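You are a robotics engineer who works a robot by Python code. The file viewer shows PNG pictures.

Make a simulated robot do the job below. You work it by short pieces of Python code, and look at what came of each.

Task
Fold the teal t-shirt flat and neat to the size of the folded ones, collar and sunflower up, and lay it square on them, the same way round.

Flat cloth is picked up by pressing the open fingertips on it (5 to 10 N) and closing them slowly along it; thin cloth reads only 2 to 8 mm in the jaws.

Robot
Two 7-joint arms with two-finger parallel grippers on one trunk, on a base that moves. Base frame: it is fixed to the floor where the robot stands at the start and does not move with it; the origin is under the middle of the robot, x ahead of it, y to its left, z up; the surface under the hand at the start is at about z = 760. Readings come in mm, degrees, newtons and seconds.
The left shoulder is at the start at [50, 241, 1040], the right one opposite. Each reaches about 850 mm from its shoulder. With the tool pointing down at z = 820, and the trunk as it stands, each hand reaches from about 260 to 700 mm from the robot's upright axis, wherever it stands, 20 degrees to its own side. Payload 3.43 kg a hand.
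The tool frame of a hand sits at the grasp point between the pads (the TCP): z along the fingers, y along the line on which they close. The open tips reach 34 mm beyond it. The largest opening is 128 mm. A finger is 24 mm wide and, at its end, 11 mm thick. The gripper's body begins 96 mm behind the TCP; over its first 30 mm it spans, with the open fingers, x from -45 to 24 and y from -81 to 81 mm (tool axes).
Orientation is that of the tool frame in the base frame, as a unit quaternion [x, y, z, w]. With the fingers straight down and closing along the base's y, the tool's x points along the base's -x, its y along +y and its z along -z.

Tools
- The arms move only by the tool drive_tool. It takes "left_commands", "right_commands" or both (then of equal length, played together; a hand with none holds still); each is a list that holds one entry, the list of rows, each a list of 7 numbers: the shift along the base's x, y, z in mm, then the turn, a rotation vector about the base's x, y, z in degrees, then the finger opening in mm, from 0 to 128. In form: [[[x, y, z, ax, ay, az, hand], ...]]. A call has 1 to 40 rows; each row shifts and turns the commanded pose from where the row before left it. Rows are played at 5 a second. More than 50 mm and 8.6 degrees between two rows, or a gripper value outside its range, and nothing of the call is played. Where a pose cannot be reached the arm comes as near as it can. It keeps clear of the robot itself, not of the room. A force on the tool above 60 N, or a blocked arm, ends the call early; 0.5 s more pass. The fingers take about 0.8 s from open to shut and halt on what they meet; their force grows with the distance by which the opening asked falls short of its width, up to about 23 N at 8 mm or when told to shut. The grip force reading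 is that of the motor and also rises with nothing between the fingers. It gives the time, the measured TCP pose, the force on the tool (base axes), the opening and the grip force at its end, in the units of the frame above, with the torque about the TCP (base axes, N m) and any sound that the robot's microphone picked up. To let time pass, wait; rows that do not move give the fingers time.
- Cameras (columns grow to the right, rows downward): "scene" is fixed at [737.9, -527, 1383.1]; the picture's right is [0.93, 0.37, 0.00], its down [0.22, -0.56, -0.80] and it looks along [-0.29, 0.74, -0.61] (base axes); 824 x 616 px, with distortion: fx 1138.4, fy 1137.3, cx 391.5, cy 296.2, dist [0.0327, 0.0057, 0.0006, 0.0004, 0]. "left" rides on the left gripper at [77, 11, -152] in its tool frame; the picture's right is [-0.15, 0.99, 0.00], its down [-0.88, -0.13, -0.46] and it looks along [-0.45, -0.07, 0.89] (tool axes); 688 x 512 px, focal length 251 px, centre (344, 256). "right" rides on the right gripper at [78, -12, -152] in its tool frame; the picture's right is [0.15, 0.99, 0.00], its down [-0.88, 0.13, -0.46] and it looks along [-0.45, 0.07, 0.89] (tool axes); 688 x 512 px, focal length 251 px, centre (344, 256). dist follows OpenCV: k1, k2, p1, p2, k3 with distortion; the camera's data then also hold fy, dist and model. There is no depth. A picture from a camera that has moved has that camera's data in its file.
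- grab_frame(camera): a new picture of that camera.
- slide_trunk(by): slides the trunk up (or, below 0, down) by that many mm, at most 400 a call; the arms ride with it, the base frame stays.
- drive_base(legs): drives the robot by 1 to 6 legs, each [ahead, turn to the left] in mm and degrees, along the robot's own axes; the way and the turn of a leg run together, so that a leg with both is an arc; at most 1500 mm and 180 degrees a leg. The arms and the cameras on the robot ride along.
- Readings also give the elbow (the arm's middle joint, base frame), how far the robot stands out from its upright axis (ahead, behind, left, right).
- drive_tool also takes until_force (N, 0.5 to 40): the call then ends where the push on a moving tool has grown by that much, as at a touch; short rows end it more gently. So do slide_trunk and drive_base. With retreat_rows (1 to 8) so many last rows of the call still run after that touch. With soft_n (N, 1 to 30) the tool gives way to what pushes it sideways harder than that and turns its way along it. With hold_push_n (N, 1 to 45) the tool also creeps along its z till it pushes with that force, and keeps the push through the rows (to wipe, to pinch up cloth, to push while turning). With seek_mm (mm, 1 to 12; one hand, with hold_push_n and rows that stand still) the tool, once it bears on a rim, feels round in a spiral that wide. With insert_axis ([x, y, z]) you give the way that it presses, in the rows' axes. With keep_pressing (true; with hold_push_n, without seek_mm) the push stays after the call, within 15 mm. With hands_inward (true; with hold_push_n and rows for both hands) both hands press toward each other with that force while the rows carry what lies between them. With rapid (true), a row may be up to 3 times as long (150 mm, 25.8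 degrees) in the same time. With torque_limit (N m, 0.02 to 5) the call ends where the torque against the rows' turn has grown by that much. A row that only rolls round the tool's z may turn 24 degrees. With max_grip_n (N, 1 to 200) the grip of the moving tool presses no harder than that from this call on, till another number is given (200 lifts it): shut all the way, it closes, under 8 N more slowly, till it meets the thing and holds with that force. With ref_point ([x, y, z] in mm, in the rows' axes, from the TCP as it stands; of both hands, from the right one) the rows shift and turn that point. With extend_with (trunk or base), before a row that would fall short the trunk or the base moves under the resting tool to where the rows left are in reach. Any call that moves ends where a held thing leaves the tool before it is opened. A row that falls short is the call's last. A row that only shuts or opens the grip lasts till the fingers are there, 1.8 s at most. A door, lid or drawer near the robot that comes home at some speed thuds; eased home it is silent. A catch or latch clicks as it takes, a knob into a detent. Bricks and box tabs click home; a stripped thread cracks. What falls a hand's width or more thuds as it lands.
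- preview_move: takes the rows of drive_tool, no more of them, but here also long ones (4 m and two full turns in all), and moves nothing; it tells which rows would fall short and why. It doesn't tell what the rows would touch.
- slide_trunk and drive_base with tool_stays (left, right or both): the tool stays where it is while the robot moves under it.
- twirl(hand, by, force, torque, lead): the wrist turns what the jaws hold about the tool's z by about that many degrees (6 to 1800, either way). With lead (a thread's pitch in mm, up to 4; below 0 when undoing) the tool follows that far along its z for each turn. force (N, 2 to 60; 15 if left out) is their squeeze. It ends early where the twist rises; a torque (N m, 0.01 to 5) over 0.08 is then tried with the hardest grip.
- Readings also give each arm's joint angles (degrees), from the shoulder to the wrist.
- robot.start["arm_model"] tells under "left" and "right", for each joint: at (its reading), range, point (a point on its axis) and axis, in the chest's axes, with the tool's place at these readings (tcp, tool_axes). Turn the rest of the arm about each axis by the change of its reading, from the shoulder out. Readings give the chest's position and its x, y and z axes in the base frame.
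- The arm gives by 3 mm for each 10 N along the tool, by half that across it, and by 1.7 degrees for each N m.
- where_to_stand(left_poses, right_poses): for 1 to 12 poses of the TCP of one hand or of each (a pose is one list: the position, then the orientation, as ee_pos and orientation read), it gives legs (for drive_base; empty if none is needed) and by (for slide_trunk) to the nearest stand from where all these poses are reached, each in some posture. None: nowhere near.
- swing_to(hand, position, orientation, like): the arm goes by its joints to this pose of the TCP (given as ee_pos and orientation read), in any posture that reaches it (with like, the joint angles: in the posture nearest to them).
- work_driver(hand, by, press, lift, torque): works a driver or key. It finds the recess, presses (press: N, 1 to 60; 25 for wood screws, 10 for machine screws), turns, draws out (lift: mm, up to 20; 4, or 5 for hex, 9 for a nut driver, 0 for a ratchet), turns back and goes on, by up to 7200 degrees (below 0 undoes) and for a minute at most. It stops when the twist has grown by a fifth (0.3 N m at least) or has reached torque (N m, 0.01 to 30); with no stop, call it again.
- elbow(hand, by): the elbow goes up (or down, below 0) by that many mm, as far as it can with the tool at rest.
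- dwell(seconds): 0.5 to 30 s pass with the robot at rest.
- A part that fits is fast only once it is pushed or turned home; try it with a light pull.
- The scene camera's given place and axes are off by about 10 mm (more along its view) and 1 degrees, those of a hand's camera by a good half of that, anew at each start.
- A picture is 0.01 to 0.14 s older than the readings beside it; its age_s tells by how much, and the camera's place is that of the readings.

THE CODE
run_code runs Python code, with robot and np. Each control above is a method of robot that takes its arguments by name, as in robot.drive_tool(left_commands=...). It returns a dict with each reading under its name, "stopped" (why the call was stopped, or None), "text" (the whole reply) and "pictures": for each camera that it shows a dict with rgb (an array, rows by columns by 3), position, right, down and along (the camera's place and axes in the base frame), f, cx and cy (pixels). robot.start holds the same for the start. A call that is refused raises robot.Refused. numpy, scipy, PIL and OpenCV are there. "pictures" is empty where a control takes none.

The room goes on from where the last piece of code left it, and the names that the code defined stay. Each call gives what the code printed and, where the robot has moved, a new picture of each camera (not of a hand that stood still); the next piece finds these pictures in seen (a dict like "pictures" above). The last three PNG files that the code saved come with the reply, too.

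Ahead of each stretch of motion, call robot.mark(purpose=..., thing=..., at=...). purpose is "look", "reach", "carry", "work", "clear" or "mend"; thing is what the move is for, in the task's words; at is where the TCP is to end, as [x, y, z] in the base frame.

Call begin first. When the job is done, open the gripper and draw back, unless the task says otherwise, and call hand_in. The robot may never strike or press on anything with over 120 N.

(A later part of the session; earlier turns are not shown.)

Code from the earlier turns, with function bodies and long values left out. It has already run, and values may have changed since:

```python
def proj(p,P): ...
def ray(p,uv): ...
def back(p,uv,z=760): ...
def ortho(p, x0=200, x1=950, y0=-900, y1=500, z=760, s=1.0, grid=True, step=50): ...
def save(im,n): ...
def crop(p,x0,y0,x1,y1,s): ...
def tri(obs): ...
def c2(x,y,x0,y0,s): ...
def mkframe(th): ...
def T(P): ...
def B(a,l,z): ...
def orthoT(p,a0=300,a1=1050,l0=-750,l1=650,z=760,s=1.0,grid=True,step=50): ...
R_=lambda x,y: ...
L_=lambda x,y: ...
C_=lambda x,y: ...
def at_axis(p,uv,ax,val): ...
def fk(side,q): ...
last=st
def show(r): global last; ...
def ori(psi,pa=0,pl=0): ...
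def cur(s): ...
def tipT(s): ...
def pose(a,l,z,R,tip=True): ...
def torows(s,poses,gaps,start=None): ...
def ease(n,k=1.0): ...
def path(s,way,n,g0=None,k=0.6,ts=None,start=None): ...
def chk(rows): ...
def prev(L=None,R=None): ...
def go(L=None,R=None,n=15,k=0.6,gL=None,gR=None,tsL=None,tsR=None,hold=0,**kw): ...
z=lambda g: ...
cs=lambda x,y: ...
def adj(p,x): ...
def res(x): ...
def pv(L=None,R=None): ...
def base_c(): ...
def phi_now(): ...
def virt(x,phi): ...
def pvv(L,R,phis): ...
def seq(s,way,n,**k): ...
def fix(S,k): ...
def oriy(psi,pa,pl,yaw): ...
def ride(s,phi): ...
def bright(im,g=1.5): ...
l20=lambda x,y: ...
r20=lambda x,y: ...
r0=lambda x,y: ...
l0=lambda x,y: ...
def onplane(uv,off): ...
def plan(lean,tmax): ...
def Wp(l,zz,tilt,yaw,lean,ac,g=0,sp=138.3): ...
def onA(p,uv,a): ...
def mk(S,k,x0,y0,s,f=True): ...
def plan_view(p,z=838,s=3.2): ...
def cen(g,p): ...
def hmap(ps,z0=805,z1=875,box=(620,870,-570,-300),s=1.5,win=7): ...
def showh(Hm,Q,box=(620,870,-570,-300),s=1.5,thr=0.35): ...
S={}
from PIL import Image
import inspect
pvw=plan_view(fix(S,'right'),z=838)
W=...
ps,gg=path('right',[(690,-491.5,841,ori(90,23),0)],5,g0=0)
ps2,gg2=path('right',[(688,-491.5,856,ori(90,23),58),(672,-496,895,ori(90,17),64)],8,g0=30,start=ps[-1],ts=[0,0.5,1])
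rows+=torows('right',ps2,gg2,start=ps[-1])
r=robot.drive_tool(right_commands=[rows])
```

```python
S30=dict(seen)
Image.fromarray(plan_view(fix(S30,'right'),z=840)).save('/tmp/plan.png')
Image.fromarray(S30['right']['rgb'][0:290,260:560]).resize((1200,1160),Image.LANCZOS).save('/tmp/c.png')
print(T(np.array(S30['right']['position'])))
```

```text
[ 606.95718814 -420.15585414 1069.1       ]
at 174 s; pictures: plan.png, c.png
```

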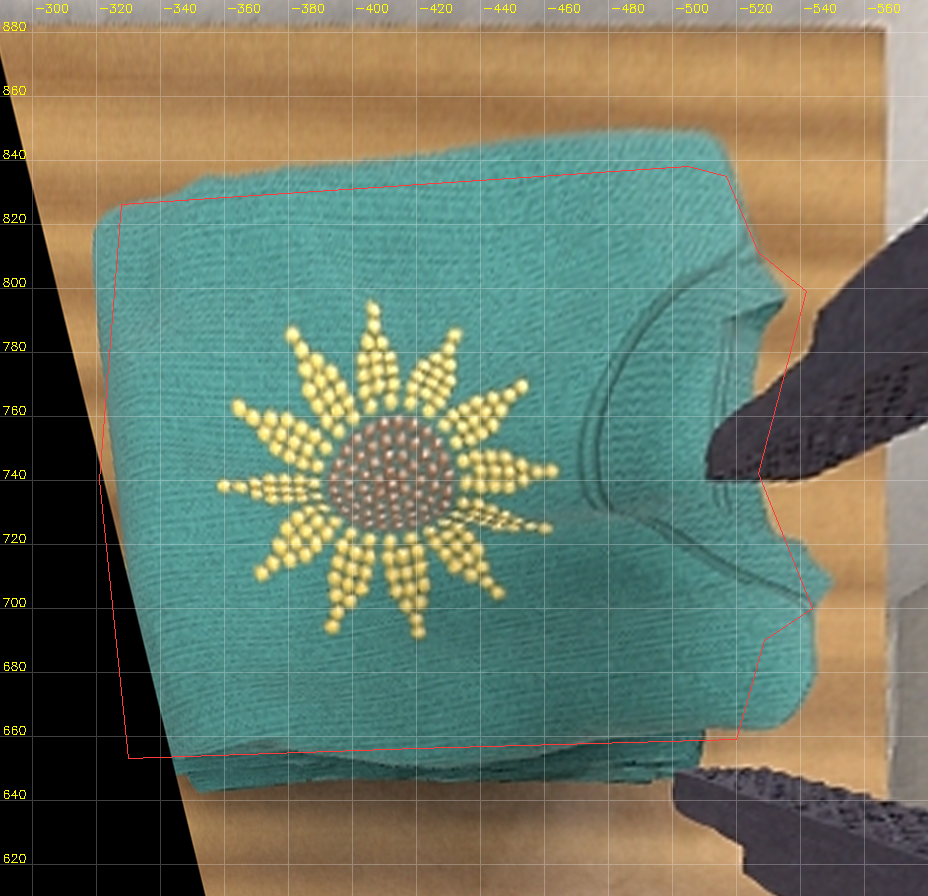

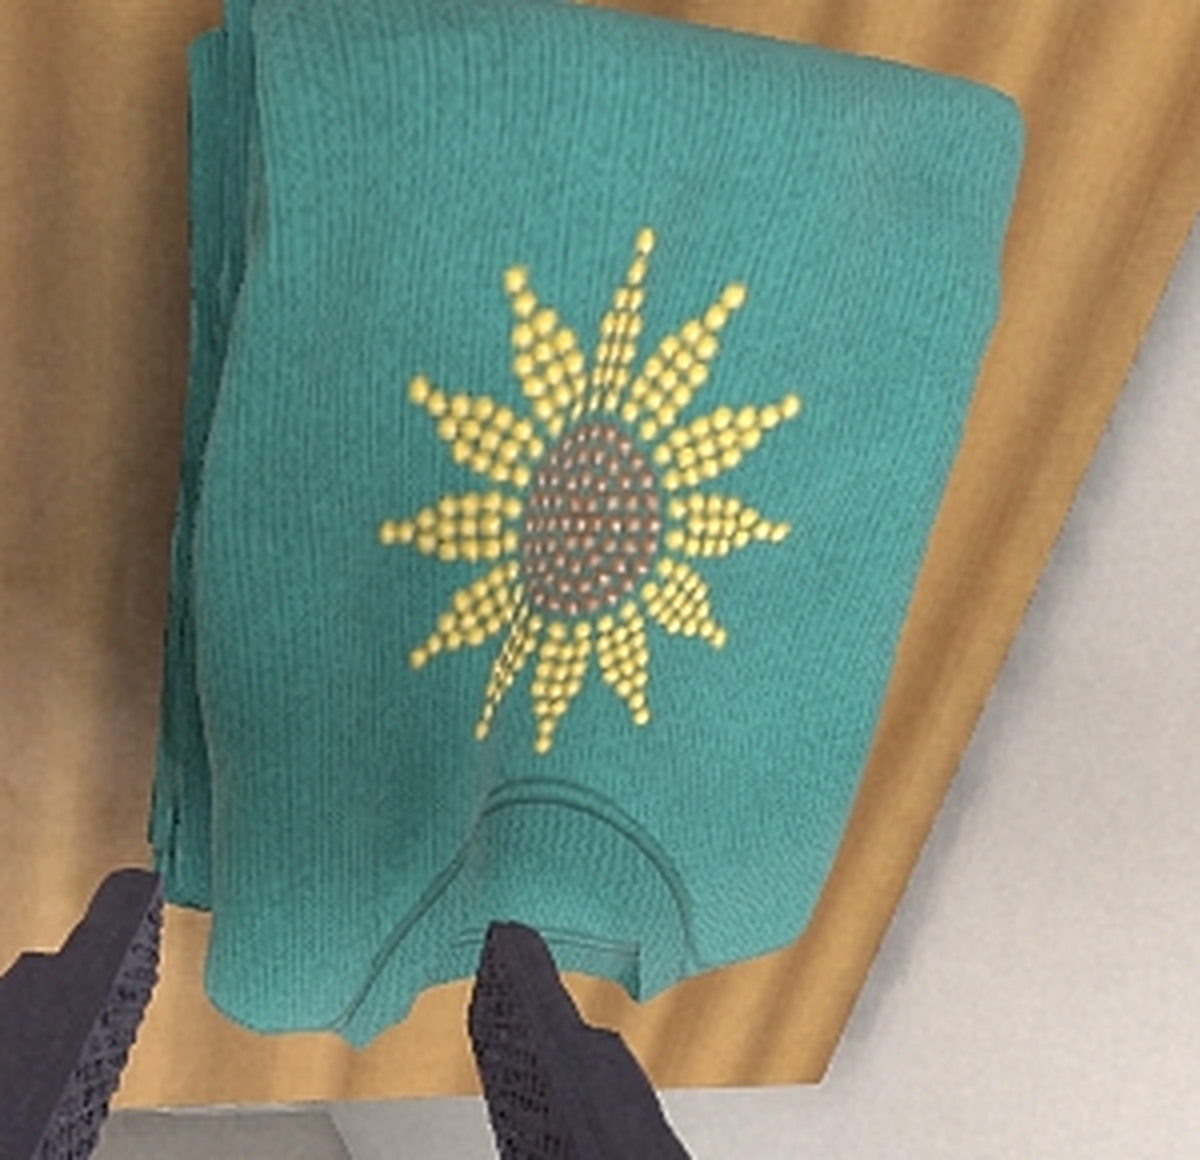

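```python
robot.mark(purpose='mend',thing="hump beside the teal t-shirt's collar",at=[float(x) for x in pose(708,-492,884,ori(90,6))[0]])
W=[(708,-492,884,ori(90,6),16)]
print(pv(None,W)['text'])
r=go(R=W,n=6,gR=64); print(tipT('right'))
```

```text
every row is in reach
right max step (np.float64(9.4), np.float64(2.4))
stopped: None t 176.1
left T [ 856.1 -162.3  962.1] z [ 0.43 -0.23 -0.87] x [0.86 0.39 0.32] F [-0.7 -2.   0.3] gap 37.8 gf 0.1 q [115.6, 14.2, -112.9, 60.5, 102.6, -64.8, -95.1] elb [ 592.  145. 1163.]
right T [ 704.4 -491.3  918.1] z [ 0.1   0.01 -0.99] x [0.   1.   0.01] F [-2.2  0.5  0.2] gap 16.2 gf 0.1 q [98.3, 22.3, -81.0, 39.8, -94.0, 98.0, -91.7] elb [ 390. -462. 1084.]
chest [ 182.3  -27.9 1038.2] base [167.3, -71.7, -34.1]
[ 707.81368079 -491.07213662  884.27225192]
at 176 s; pictures: scene, right
```

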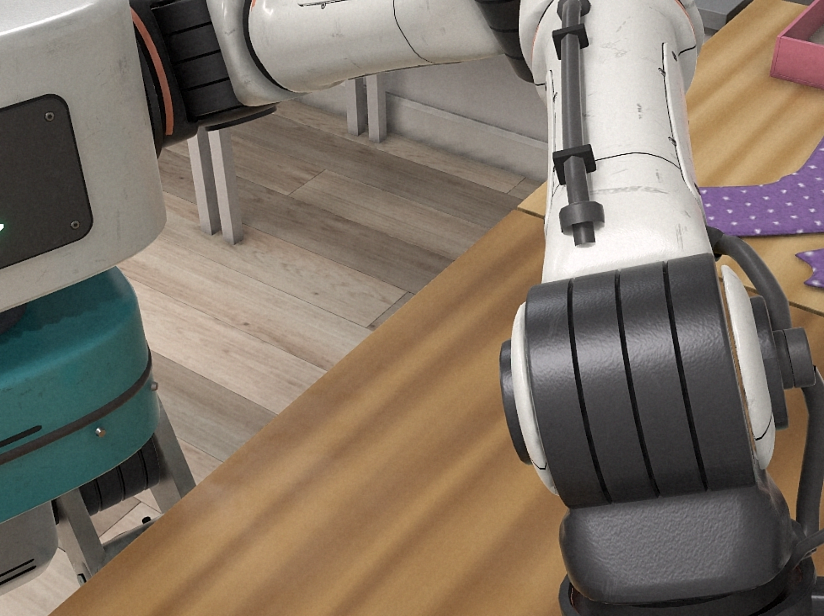

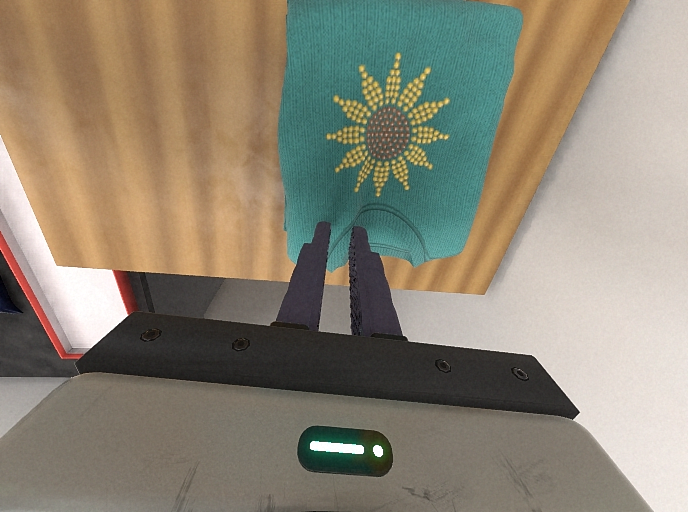

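```python
S31=dict(seen)
print(T(np.array(S31['right']['position'])))
Hm,Q=hmap([fix(S30,'right'),fix(S31,'right')])[:2]
o=showh(Hm,Q)
Image.fromarray(plan_view(fix(S31,'right'),z=840)).save('/tmp/plan.png')
```

```text
[ 678.42291392 -414.6087793  1068.8       ]
at 176 s; pictures: plan.png
```

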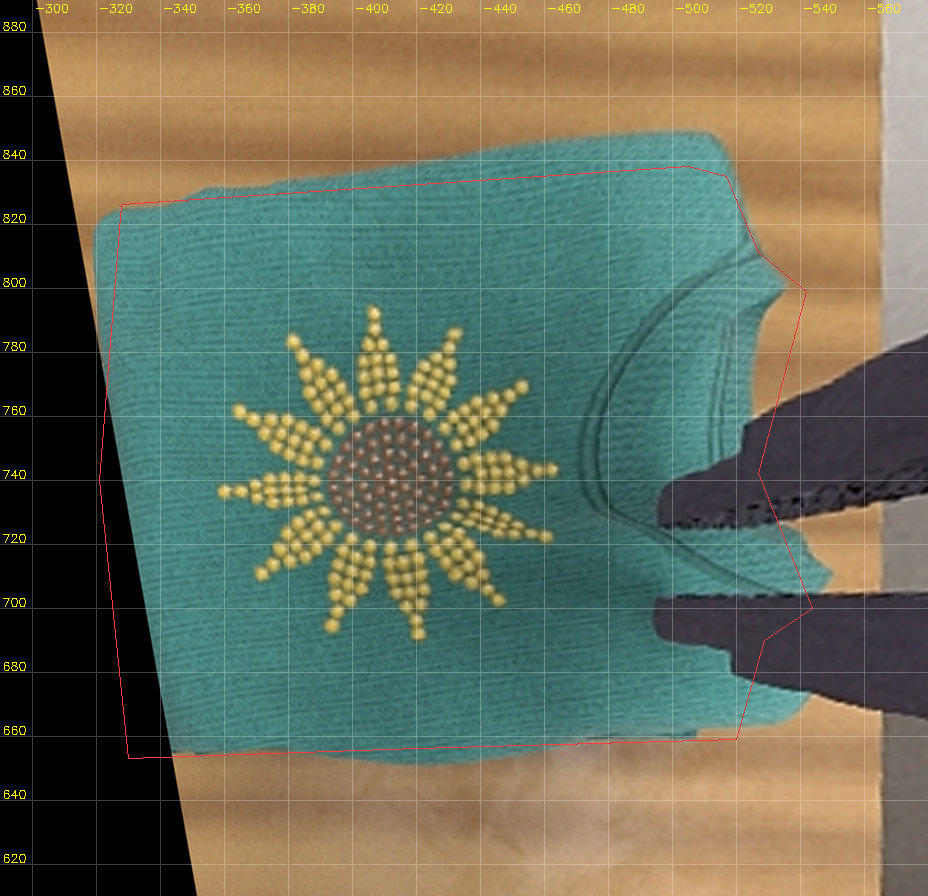

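```python
Image.fromarray(o).save('/tmp/h.png')
```

```text
at 176 s; pictures: h.png
```

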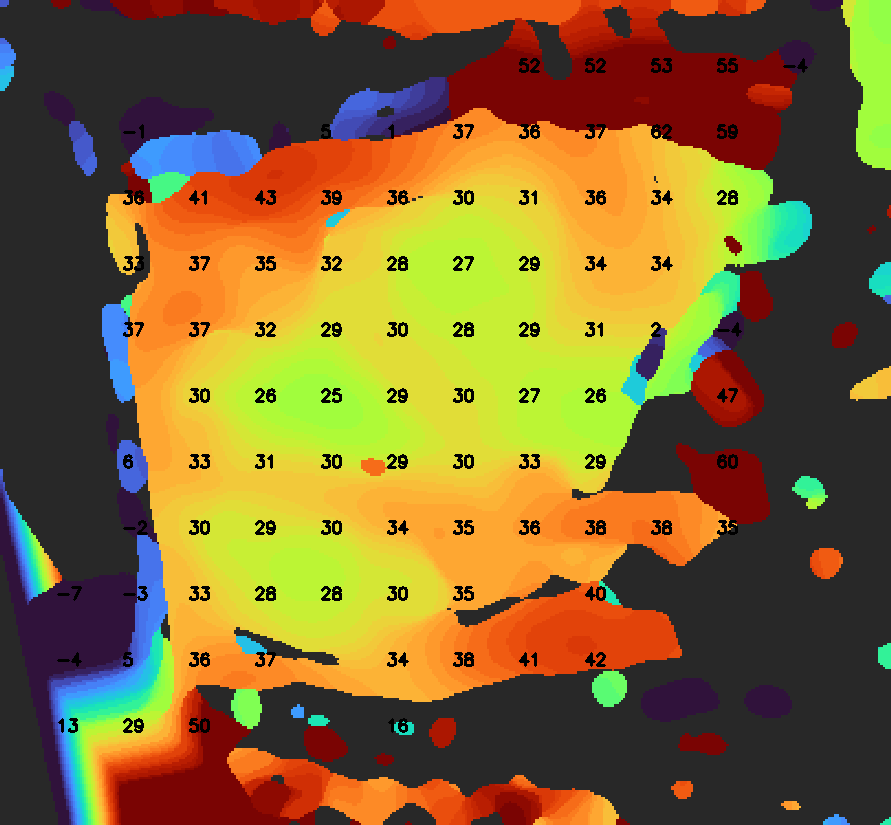

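```python
Wd=[(699,-490,862,ori(90,2),16),(698,-490,835,ori(90,2),16)]
Wu=[(698,-490,868,ori(90,2),20),(665,-498,905,ori(90,7),50),(615,-505,925,ori(90,12),70)]
print(pv(None,Wd+Wu)['text'])
robot.mark(purpose='mend',thing="pat the teal t-shirt's near shoulder flat",at=[float(x) for x in pose(*Wd[-1][:4])[0]])
r=go(R=Wd,n=7,gR=16,until_force=6); print(tipT('right'))
robot.mark(purpose='clear',thing="teal t-shirt",at=[float(x) for x in pose(*Wu[-1][:4])[0]])
r=go(R=Wu,n=11,gR=16); print(tipT('right'))
```

```text
every row is in reach
right max step (np.float64(9.4), np.float64(1.4))
stopped: None t 178.6
left T [ 855.9 -162.1  962.1] z [ 0.43 -0.23 -0.87] x [0.86 0.39 0.32] F [-0.3 -1.1 -0.1] gap 37.8 gf 0.0 q [115.5, 14.2, -112.9, 60.5, 102.6, -64.8, -95.1] elb [ 592.  145. 1163.]
right T [ 696.1 -490.1  869.6] z [ 0.03 -0.01 -1.  ] x [ 0.    1.   -0.01] F [0.1 2.  3.6] gap 16.2 gf 0.0 q [94.1, 22.5, -82.6, 41.2, -94.7, 96.8, -90.8] elb [ 392. -464. 1062.]
chest [ 182.1  -27.8 1038.2] base [167.3, -71.7, -34.1]
[ 697.29723942 -490.36390648  835.62072901]
right max step (np.float64(19.3), np.float64(1.7))
stopped: None t 181.3
left T [ 856.2 -162.2  961.9] z [ 0.43 -0.23 -0.87] x [0.86 0.39 0.32] F [-0.9 -0.9  1.5] gap 37.8 gf 0.1 q [115.5, 14.3, -112.9, 60.5, 102.6, -64.8, -95.1] elb [ 592.  145. 1163.]
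right T [ 608.5 -505.5  957.2] z [ 0.21  0.   -0.98] x [-0.  1.  0.] F [ 1.4  2.3 -0.2] gap 70.2 gf 0.1 q [99.0, 47.9, -76.0, 79.2, -90.3, 99.6, -77.8] elb [ 283. -550. 1078.]
chest [ 182.3  -27.8 1038.2] base [167.3, -71.7, -34.1]
[ 615.66857624 -505.49942421  923.95525353]
at 181 s; pictures: scene, right
```

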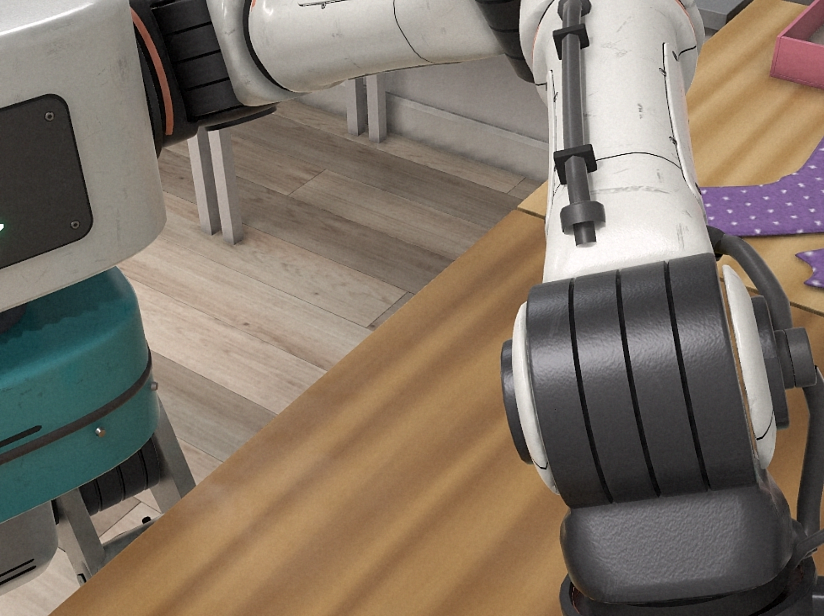

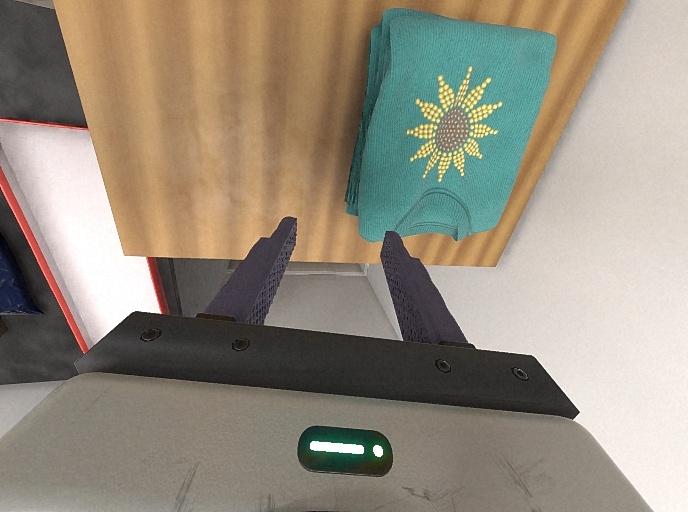

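```python
S32=dict(seen)
Image.fromarray(plan_view(fix(S32,'right'),z=840)).save('/tmp/plan.png')
Image.fromarray(S32['right']['rgb'][0:270,320:580]).resize((1040,1080),Image.LANCZOS).save('/tmp/c.png')
Hm,Q=hmap([fix(S31,'right'),fix(S32,'right')])[:2]
Image.fromarray(showh(Hm,Q)).save('/tmp/h.png')
print(T(np.array(S32['right']['position'])))
```

```text
[ 565.48874065 -428.73827004 1103.7       ]
at 181 s; pictures: plan.png, c.png, h.png
```

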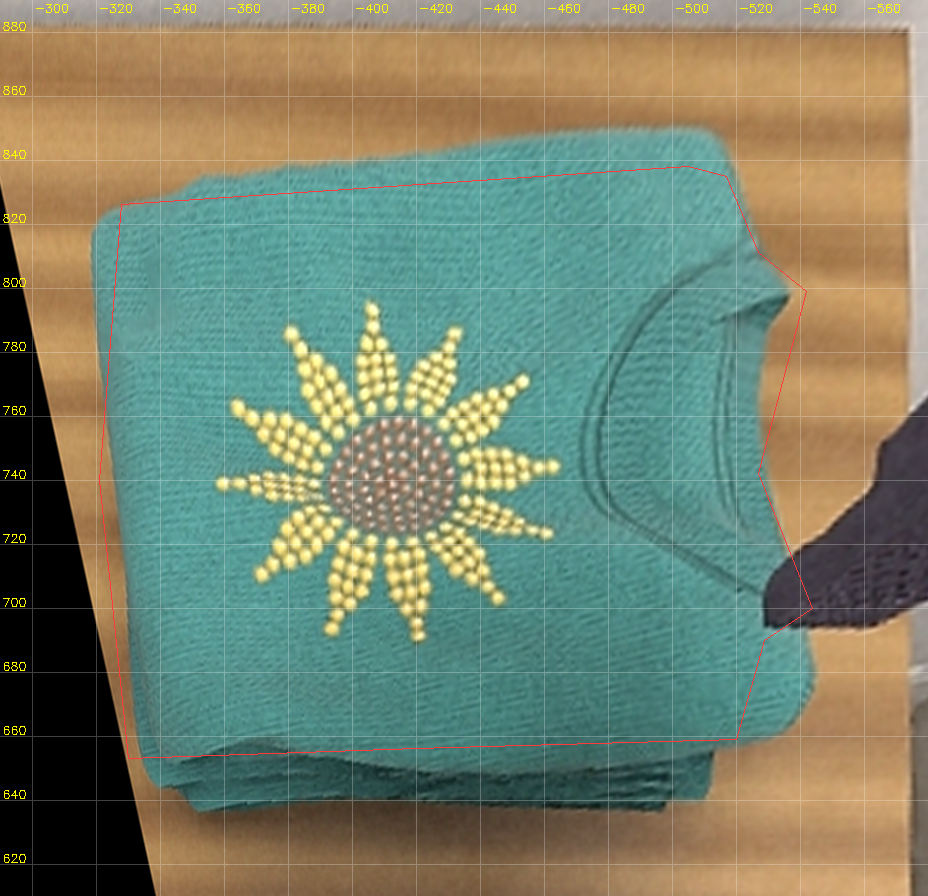

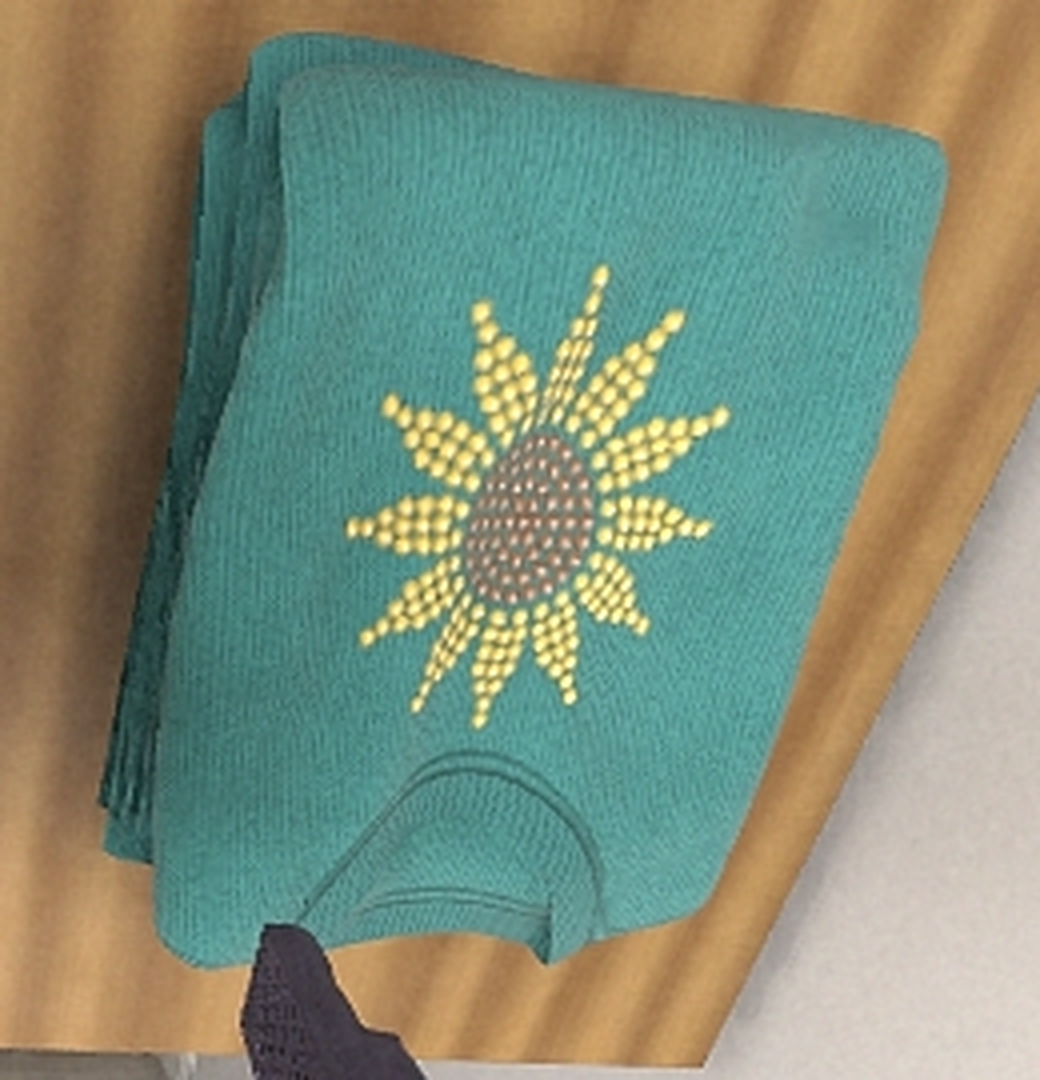

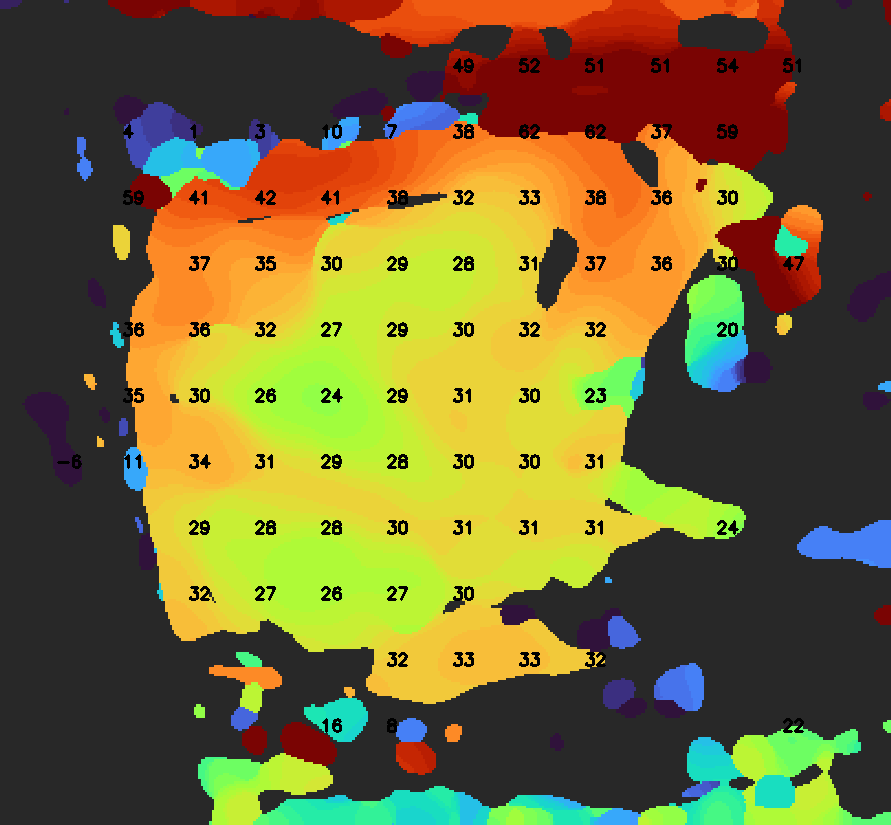

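Request:
hand_in()

```text
Handed in.
```

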